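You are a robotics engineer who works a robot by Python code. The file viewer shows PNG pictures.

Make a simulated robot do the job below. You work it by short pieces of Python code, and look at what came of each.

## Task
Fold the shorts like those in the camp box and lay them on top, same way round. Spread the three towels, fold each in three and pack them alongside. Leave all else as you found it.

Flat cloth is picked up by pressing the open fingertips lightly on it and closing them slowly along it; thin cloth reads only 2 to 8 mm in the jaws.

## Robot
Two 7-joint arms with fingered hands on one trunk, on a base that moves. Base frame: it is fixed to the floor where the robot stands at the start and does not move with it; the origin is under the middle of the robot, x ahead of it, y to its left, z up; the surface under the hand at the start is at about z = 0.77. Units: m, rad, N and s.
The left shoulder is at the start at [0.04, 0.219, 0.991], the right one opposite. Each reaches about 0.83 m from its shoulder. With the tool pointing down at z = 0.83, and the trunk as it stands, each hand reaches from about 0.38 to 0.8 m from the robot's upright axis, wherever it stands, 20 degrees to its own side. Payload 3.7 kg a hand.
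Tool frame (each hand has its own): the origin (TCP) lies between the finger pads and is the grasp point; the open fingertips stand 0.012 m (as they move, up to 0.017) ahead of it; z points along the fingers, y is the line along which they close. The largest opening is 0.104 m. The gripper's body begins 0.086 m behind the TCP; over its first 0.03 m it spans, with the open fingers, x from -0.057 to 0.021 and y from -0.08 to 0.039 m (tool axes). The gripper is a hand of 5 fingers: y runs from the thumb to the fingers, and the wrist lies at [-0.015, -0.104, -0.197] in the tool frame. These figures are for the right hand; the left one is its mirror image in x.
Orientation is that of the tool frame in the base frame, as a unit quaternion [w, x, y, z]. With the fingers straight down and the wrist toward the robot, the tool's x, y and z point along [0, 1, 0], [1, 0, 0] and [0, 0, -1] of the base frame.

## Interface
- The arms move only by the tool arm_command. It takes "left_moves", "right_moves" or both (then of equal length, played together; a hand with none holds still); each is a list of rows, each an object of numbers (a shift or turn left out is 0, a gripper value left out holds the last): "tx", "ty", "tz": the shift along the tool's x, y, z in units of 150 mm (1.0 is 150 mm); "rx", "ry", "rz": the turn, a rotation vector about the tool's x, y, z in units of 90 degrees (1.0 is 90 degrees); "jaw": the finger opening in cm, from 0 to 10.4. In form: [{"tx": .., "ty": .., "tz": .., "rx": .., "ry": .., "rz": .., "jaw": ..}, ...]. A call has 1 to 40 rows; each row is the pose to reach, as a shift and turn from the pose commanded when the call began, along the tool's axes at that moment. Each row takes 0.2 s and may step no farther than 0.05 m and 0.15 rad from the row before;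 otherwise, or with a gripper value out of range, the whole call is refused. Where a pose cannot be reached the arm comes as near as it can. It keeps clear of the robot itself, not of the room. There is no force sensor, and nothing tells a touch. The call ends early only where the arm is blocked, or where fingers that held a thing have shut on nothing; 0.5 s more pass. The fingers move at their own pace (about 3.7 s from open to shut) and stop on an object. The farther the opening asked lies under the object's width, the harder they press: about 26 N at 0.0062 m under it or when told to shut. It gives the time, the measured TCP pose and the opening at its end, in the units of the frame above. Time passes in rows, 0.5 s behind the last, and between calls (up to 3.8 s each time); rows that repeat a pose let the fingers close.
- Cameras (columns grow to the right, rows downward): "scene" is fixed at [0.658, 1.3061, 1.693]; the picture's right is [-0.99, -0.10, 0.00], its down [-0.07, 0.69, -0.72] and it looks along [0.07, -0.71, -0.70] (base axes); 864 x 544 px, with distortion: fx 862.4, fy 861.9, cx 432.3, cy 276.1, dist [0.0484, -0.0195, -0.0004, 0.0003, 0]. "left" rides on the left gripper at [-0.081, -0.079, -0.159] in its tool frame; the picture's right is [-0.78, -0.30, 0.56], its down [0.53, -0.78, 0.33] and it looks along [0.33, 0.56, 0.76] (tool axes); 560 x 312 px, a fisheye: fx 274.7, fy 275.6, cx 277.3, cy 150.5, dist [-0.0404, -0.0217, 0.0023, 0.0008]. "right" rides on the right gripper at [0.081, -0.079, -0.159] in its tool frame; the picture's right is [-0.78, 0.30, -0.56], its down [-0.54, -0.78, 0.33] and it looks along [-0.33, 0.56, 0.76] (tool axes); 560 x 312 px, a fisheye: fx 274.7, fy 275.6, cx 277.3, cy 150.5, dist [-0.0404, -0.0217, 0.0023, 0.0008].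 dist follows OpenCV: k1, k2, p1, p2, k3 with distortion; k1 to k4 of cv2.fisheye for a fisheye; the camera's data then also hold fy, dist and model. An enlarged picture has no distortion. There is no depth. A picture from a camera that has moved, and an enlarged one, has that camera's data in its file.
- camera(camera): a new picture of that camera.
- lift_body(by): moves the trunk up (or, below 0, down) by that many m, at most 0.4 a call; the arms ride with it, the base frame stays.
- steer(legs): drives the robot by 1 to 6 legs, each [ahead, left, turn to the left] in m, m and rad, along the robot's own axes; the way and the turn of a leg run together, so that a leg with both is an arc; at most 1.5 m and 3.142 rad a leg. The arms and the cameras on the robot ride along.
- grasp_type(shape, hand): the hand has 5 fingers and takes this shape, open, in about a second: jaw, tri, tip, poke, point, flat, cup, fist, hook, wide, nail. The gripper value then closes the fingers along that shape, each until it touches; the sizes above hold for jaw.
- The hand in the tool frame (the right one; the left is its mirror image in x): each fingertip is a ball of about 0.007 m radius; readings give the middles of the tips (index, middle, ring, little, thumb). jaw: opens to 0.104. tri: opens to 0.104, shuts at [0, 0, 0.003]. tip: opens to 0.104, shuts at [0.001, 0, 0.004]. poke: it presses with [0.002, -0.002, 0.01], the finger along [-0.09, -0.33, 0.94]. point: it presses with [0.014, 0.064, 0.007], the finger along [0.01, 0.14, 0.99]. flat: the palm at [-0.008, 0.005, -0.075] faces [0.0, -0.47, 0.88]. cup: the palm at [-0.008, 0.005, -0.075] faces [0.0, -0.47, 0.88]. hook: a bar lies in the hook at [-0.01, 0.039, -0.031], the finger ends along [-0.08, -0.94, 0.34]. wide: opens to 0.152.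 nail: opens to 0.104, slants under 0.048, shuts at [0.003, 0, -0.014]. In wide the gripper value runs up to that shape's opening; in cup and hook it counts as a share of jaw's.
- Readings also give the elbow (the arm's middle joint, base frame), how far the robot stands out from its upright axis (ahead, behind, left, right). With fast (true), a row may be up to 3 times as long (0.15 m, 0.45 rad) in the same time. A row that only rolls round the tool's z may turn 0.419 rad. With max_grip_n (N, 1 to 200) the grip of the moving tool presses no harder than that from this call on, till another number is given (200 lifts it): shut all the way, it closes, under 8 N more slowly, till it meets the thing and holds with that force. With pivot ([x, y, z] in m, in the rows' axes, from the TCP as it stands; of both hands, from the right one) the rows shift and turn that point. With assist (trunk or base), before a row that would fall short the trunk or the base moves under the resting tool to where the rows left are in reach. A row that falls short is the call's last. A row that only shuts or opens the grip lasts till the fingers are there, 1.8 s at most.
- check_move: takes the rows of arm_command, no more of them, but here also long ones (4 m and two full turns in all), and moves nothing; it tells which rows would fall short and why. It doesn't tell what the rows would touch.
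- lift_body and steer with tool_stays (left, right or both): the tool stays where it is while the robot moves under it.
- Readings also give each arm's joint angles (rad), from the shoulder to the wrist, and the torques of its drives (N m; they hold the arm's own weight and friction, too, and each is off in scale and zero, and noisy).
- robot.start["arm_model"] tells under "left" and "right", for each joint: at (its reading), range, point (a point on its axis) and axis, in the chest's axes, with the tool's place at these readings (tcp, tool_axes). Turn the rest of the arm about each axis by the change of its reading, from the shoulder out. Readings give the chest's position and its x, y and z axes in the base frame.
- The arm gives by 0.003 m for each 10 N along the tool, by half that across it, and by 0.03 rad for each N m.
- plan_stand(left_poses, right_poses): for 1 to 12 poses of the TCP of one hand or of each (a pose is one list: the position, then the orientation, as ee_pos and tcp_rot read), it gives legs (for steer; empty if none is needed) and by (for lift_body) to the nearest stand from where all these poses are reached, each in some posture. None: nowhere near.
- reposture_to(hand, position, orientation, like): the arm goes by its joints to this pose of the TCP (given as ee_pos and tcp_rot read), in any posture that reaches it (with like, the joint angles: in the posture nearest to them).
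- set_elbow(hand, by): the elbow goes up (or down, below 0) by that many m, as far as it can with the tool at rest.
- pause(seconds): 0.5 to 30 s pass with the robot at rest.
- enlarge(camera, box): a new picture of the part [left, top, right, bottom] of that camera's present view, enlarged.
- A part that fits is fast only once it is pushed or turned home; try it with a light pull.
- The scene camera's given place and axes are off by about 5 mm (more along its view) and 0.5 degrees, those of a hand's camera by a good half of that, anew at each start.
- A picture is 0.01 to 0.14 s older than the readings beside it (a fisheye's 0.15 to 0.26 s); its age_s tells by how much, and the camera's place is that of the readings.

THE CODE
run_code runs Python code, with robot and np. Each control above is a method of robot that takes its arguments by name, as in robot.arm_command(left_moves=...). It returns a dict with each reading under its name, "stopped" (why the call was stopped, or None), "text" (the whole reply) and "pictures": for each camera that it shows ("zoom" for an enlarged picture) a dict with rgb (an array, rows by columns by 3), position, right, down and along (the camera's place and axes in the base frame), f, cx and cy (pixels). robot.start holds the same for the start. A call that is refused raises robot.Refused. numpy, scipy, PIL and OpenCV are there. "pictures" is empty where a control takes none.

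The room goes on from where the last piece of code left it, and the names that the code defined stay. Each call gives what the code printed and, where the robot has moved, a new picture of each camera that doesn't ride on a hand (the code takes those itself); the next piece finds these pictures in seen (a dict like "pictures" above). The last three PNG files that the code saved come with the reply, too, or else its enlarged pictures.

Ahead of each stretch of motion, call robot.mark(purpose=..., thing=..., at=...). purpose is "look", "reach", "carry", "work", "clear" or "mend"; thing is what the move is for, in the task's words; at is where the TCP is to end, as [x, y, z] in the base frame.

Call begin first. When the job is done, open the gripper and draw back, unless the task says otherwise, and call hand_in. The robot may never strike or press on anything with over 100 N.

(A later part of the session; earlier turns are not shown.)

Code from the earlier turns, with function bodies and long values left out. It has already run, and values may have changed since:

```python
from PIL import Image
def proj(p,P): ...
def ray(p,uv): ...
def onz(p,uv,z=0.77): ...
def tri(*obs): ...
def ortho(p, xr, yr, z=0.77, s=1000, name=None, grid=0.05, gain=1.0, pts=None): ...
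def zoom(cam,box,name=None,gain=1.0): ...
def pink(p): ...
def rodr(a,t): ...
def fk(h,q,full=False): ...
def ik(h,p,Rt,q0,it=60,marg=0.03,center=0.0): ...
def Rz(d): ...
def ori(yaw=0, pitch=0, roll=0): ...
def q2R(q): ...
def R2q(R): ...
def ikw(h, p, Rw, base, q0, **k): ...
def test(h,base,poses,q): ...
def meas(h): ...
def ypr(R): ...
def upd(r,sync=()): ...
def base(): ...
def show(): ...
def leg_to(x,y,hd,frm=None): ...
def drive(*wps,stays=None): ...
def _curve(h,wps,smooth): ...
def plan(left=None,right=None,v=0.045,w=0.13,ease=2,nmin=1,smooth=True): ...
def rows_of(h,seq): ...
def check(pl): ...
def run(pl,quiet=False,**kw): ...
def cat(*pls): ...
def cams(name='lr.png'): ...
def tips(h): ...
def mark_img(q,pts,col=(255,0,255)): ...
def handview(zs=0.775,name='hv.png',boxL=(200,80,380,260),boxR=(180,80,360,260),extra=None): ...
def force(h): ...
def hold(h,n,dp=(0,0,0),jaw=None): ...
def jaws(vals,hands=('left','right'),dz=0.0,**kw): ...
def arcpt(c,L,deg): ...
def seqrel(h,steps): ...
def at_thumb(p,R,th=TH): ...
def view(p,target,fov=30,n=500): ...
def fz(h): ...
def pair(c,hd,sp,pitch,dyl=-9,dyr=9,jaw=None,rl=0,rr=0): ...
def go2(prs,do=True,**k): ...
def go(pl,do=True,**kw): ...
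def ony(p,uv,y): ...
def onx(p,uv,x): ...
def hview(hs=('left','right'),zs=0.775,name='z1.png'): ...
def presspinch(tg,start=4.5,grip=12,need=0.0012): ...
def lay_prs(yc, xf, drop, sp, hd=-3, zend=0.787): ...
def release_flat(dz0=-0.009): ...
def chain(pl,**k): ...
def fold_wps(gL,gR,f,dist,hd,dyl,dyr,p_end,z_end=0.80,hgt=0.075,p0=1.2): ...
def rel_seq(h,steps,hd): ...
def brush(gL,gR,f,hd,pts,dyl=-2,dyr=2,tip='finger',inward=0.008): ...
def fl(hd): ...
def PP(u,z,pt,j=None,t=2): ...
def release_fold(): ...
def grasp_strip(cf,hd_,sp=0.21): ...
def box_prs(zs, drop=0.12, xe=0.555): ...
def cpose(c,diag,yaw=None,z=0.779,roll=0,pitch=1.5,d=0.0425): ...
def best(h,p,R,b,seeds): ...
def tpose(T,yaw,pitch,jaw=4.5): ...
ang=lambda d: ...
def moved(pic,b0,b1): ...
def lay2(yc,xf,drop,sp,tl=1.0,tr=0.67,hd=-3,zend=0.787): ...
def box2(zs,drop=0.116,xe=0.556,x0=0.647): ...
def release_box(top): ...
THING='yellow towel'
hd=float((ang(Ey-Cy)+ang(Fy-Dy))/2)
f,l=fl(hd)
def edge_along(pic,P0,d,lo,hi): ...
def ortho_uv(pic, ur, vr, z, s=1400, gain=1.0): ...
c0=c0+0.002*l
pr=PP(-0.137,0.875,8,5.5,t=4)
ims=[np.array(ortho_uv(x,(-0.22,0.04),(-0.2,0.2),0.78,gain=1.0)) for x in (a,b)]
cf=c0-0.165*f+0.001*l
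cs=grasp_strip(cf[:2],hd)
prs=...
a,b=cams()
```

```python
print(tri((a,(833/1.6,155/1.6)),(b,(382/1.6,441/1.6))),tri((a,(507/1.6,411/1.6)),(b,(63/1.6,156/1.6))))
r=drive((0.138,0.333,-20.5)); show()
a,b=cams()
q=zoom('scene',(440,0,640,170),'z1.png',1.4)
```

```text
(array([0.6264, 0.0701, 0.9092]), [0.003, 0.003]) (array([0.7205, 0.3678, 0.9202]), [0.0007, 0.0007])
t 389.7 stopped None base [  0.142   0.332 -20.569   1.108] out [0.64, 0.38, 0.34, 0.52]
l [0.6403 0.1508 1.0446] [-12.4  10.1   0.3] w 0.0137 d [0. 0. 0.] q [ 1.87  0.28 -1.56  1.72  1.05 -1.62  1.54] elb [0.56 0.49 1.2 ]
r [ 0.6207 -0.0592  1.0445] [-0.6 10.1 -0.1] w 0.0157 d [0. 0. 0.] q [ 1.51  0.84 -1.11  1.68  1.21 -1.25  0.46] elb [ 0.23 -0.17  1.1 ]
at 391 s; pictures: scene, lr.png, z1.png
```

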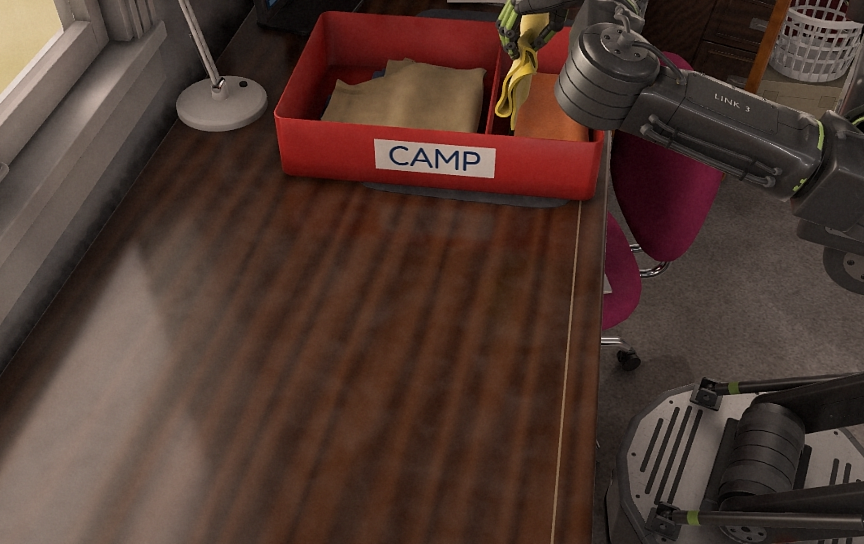

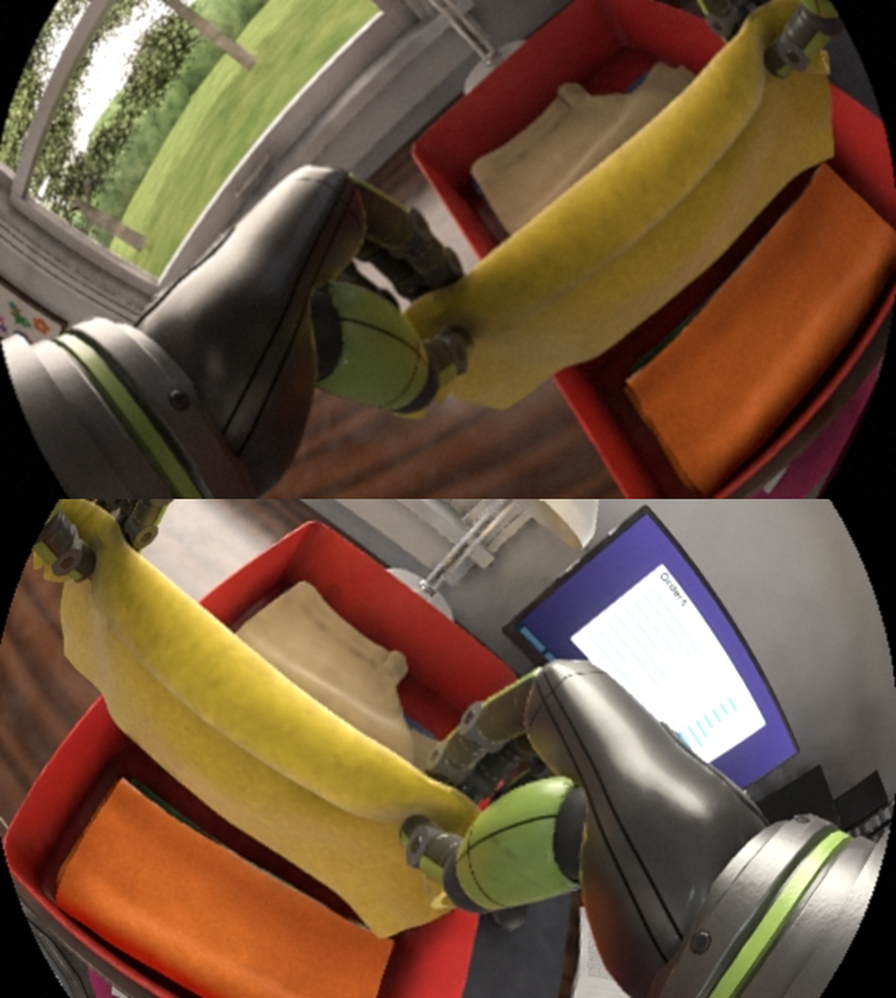

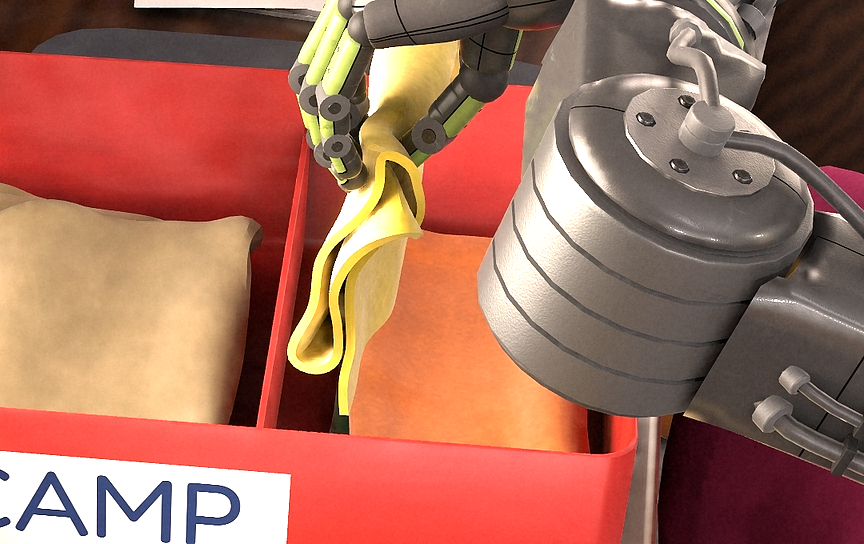

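```python
H=-2.0; Y=lambda x:-0.021-(x-0.58)*0.04
Q=lambda x,z,pt:pair((x,Y(x),z),H,0.21,pt,-5,5)
prs=[Q(0.647,1.03,10),Q(0.651,0.948,9),Q(0.637,0.927,6),Q(0.610,0.903,0),Q(0.579,0.872,-8),Q(0.556,0.844,-15)]
robot.mark(purpose='carry',thing=THING,at=prs[-1][1][0].tolist())
go2(prs,v=[0.035,0.03,0.015,0.02,0.02,0.018],ease=1)
a,b=cams()
q=zoom('scene',(420,20,660,170),'z1.png',1.4)
A=ortho(a,(0.45,0.75),(-0.25,0.2),z=0.812,s=1400,gain=1.0);B=ortho(b,(0.45,0.75),(-0.25,0.2),z=0.812,s=1400,gain=1.0)
Image.fromarray(np.vstack([np.array(A),np.array(B)])).save('o.png')
```

```text
rows 14 OK
t 395.1 stopped None base [  0.142   0.332 -20.569   1.108] out [0.62, 0.38, 0.27, 0.53]
l [0.5603 0.086  0.8444] [ -7.  -15.1  -0. ] w 0.0115 d [0.6 1.1 0.4] q [ 1.5   0.01 -1.63  1.41  1.13 -1.53  1.66] elb [0.55 0.4  1.09]
r [ 0.5534 -0.1242  0.8448] [  3.  -15.   -0.2] w 0.0155 d [1.1 0.8 0.8] q [ 1.26  0.89 -1.24  1.48  1.31 -1.26  0.15] elb [ 0.21 -0.18  1.05]
at 395 s; pictures: scene, lr.png, z1.png, o.png
```

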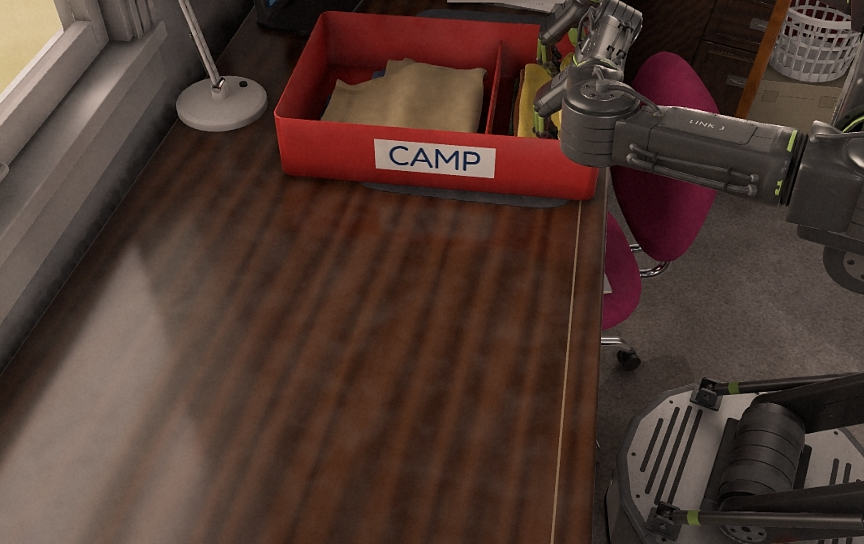

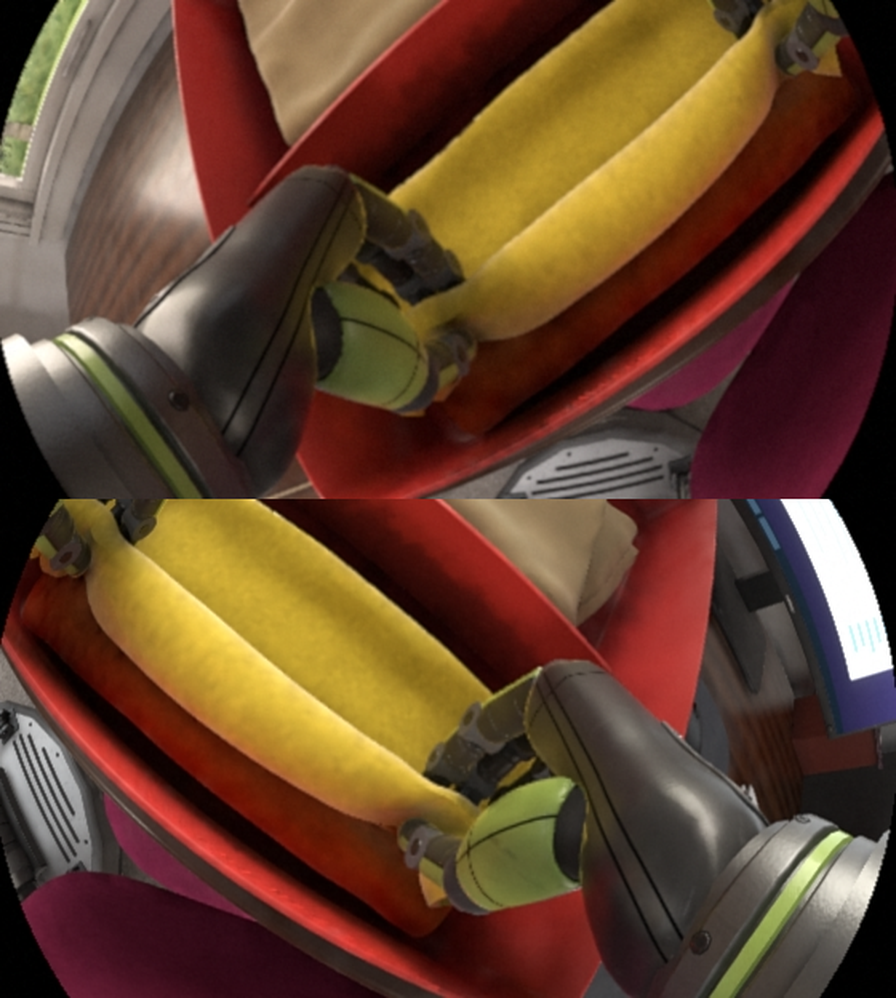

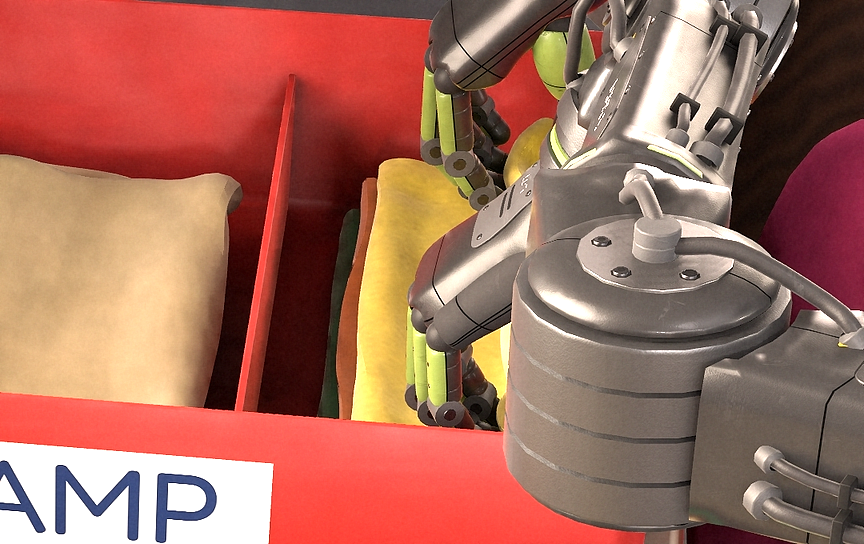

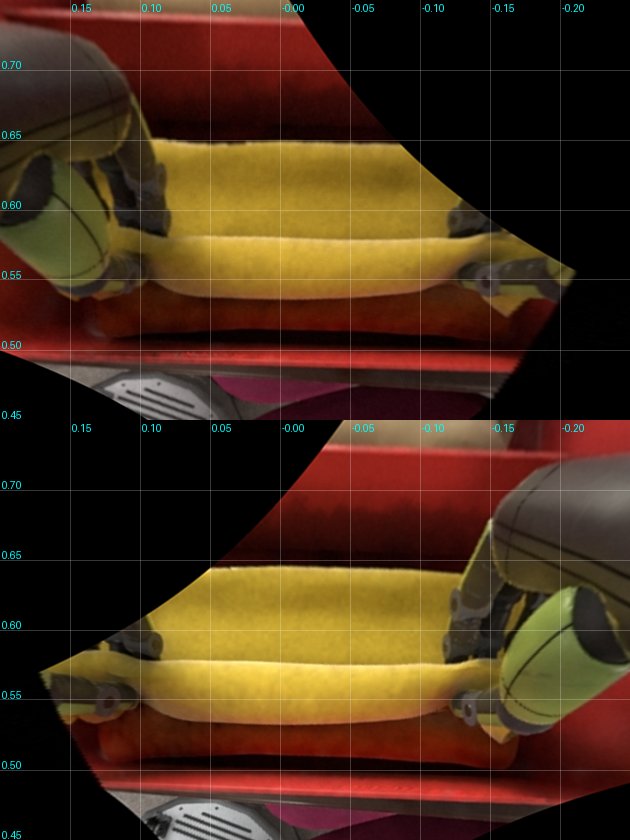

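```python
robot.mark(purpose='clear',thing=THING,at=[0.565,-0.125,0.985])
hd=-2.0
go(release_box(0.14))
a,b=cams()
q=zoom('scene',(420,20,660,170),'z1.png',1.4)
A=ortho(a,(0.45,0.75),(-0.25,0.2),z=0.818,s=1400,gain=1.0);B=ortho(b,(0.45,0.75),(-0.25,0.2),z=0.818,s=1400,gain=1.0)
Image.fromarray(np.vstack([np.array(A),np.array(B)])).save('o.png')
```

```text
rows 9 OK
t 397.6 stopped None base [  0.142   0.331 -20.569   1.108] out [0.63, 0.38, 0.27, 0.55]
l [0.5716 0.0853 0.9841] [-6.9 -0.   0.2] w 0.0493 d [-0.1  0.8  0.1] q [ 1.76  0.01 -1.55  1.53  1.12 -1.71  1.71] elb [0.54 0.4  1.17]
r [ 0.565  -0.1249  0.9851] [ 2.9  0.2 -0. ] w 0.05 d [0.7 0.5 1.1] q [ 1.41  0.99 -1.1   1.63  1.37 -1.27  0.19] elb [ 0.19 -0.19  1.09]
at 398 s; pictures: scene, lr.png, z1.png, o.png
```

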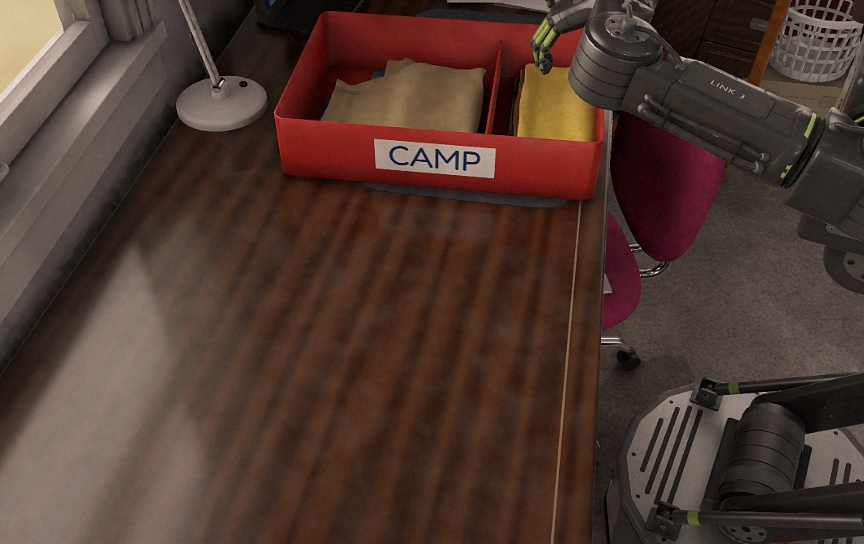

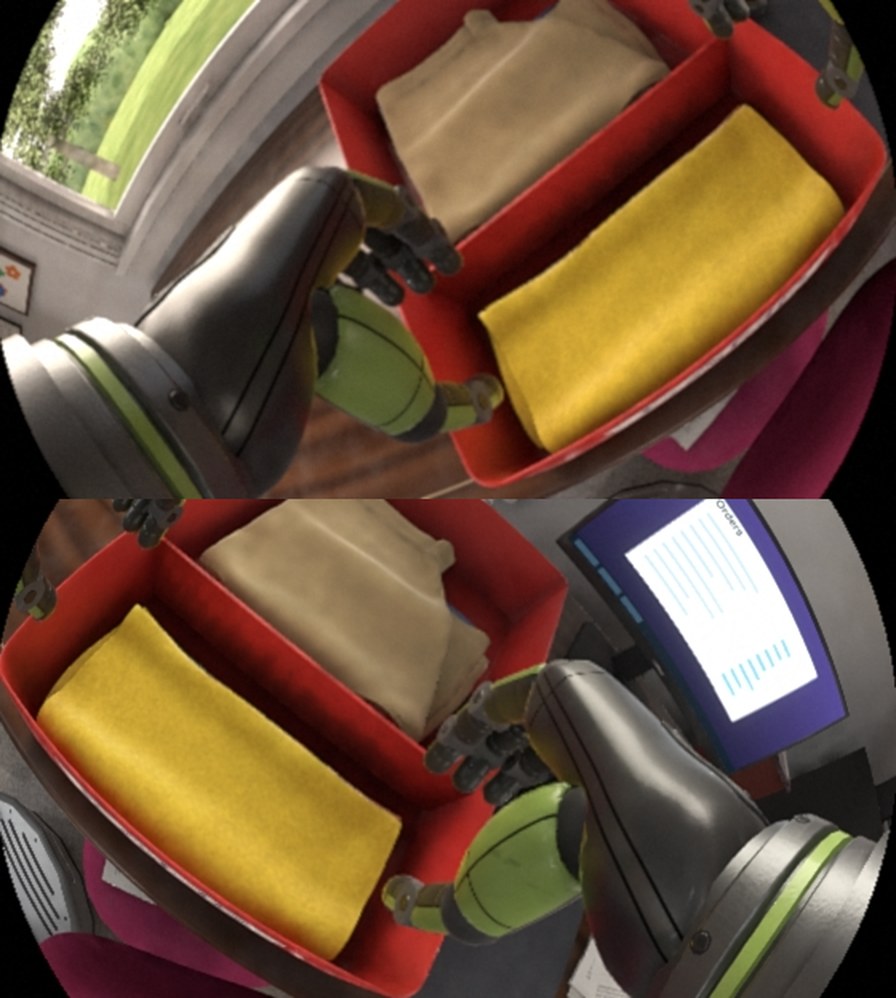

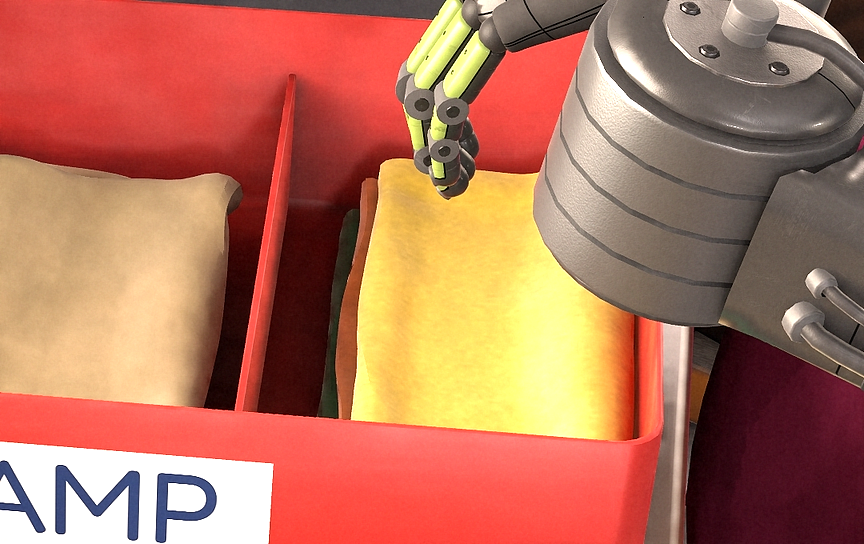

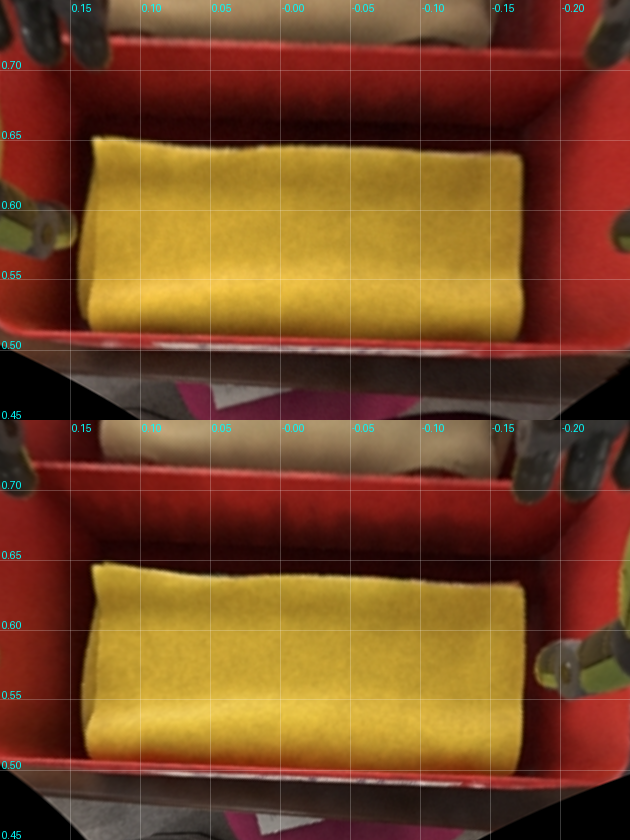

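```python
p0=robot.start['pictures']['scene']; p=robot.camera(camera='scene')['pictures']['scene']
Image.fromarray(np.vstack([p0['rgb'],p['rgb']])).save('cmp.png')
q=zoom('scene',(265,0,620,215),'z1.png',1.3)
qa=zoom('left',(190,0,440,170)); qb=zoom('right',(110,0,370,160))
A=ortho(qa,(0.66,1.06),(-0.24,0.2),z=0.815,s=1300,gain=1.1);B=ortho(qb,(0.66,1.06),(-0.24,0.2),z=0.815,s=1300,gain=1.1)
Image.fromarray(np.hstack([np.array(A),np.array(B)])).save('o.png')
```

```text
at 398 s; pictures: cmp.png, z1.png, o.png
```

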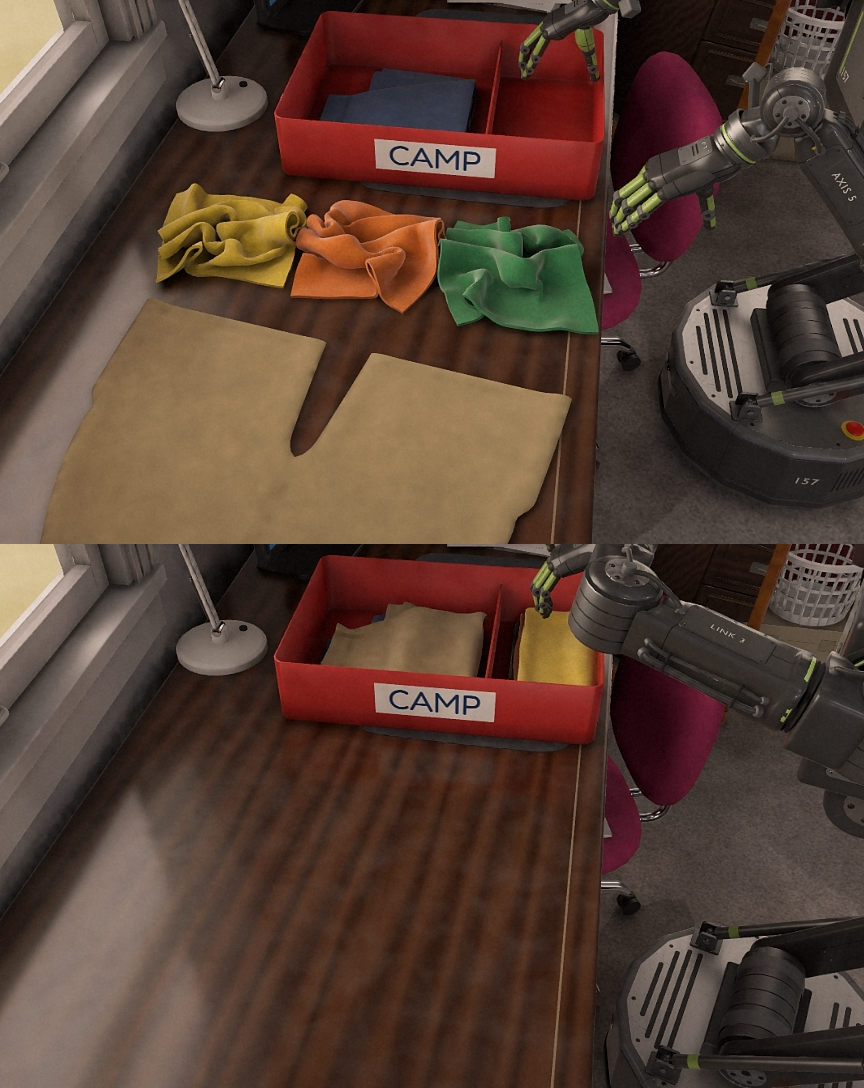

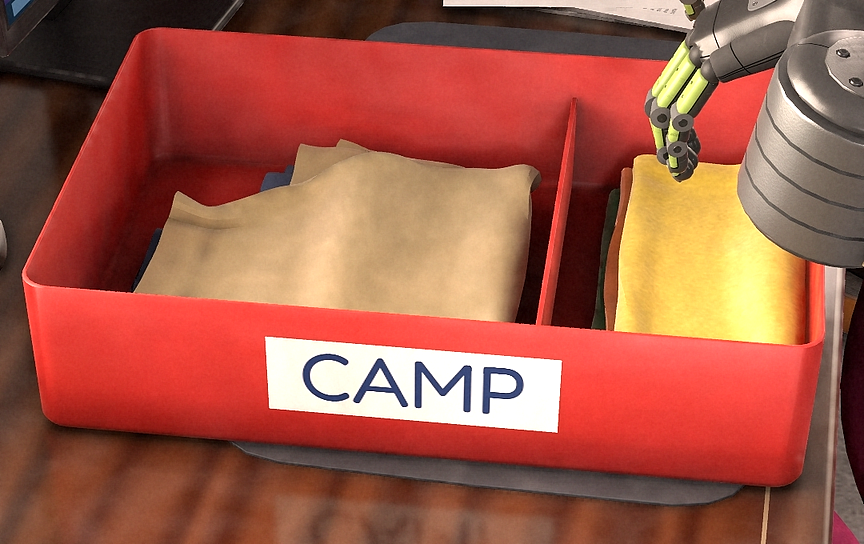

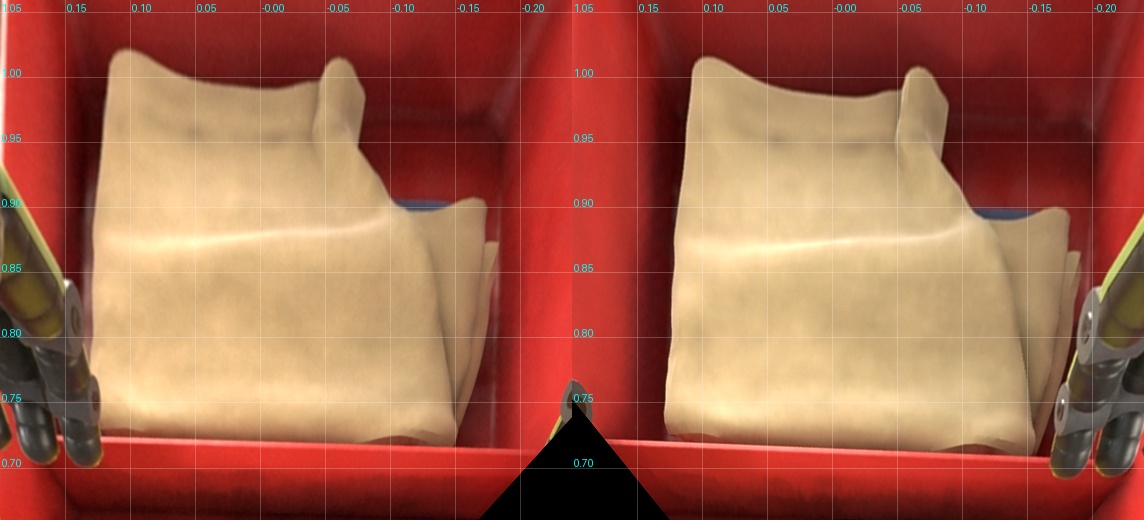

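```python
pl=plan(left=[(np.array([0.455,0.16,1.03]),ori(-14,0),9.0)],right=[(np.array([0.42,-0.09,1.03]),ori(-6,0),9.0)],v=0.035,ease=2)
robot.mark(purpose='clear',thing='camp box',at=[0.42,-0.09,1.03])
go(pl)
a,b=cams()
q=zoom('scene',(265,0,640,225),'z1.png',1.3)
```

```text
rows 7 OK
t 399.5 stopped None base [  0.141   0.332 -20.569   1.109] out [0.49, 0.38, 0.3, 0.6]
l [0.4559 0.1618 1.0297] [-14.    0.2  -0.1] w 0.0895 d [ 0.9  1.8 -0.3] q [ 2.04  0.12 -1.53  2.03  1.44 -1.73  2.  ] elb [0.53 0.44 1.25]
r [ 0.42   -0.0888  1.0308] [-5.9  0.1  0.2] w 0.0898 d [0.  1.2 0.8] q [ 1.46  1.37 -0.99  2.18  1.48 -1.42  0.55] elb [ 0.07 -0.2   1.11]
at 400 s; pictures: scene, lr.png, z1.png
```

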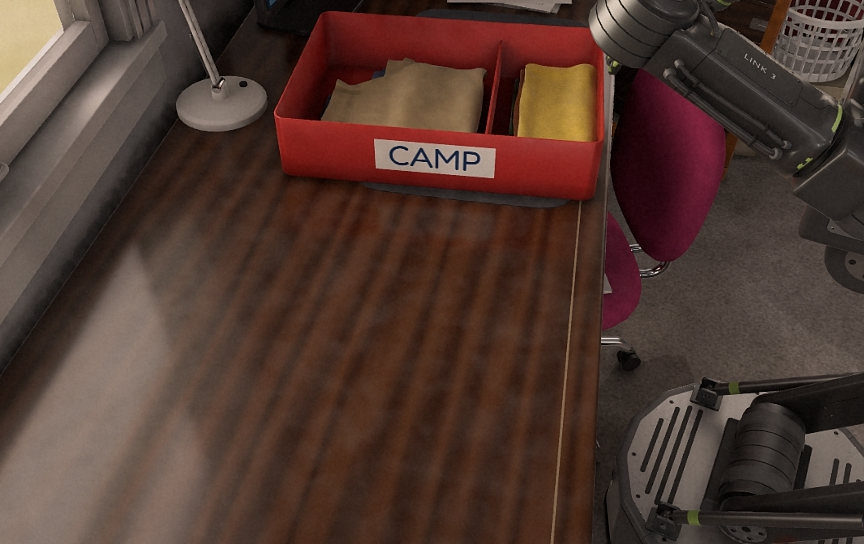

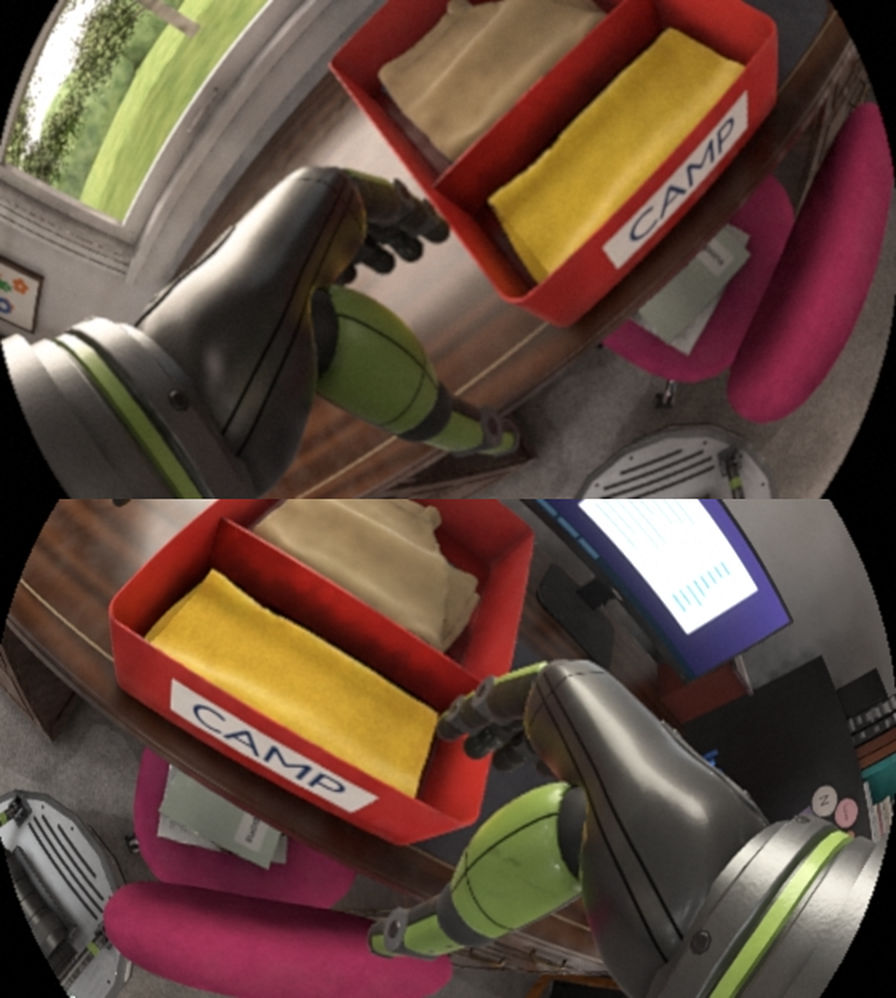

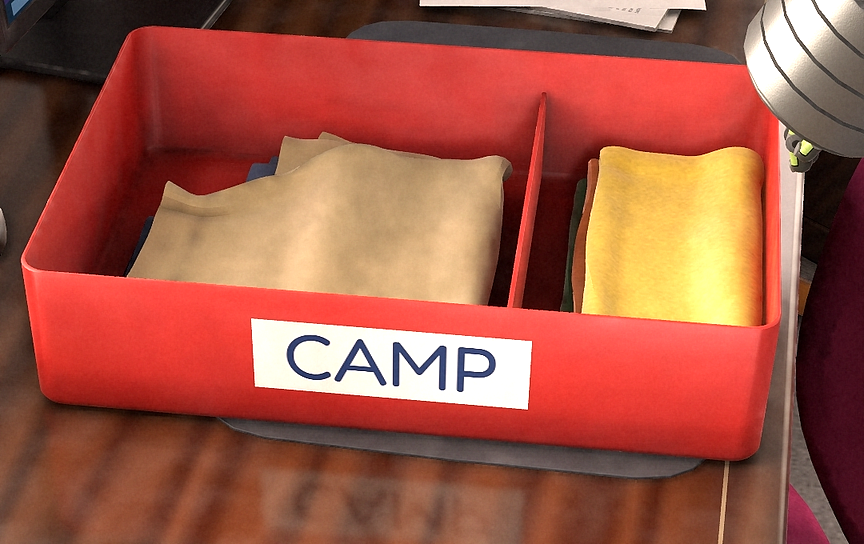

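Request:
hand_in()

```text
Handed in.
```

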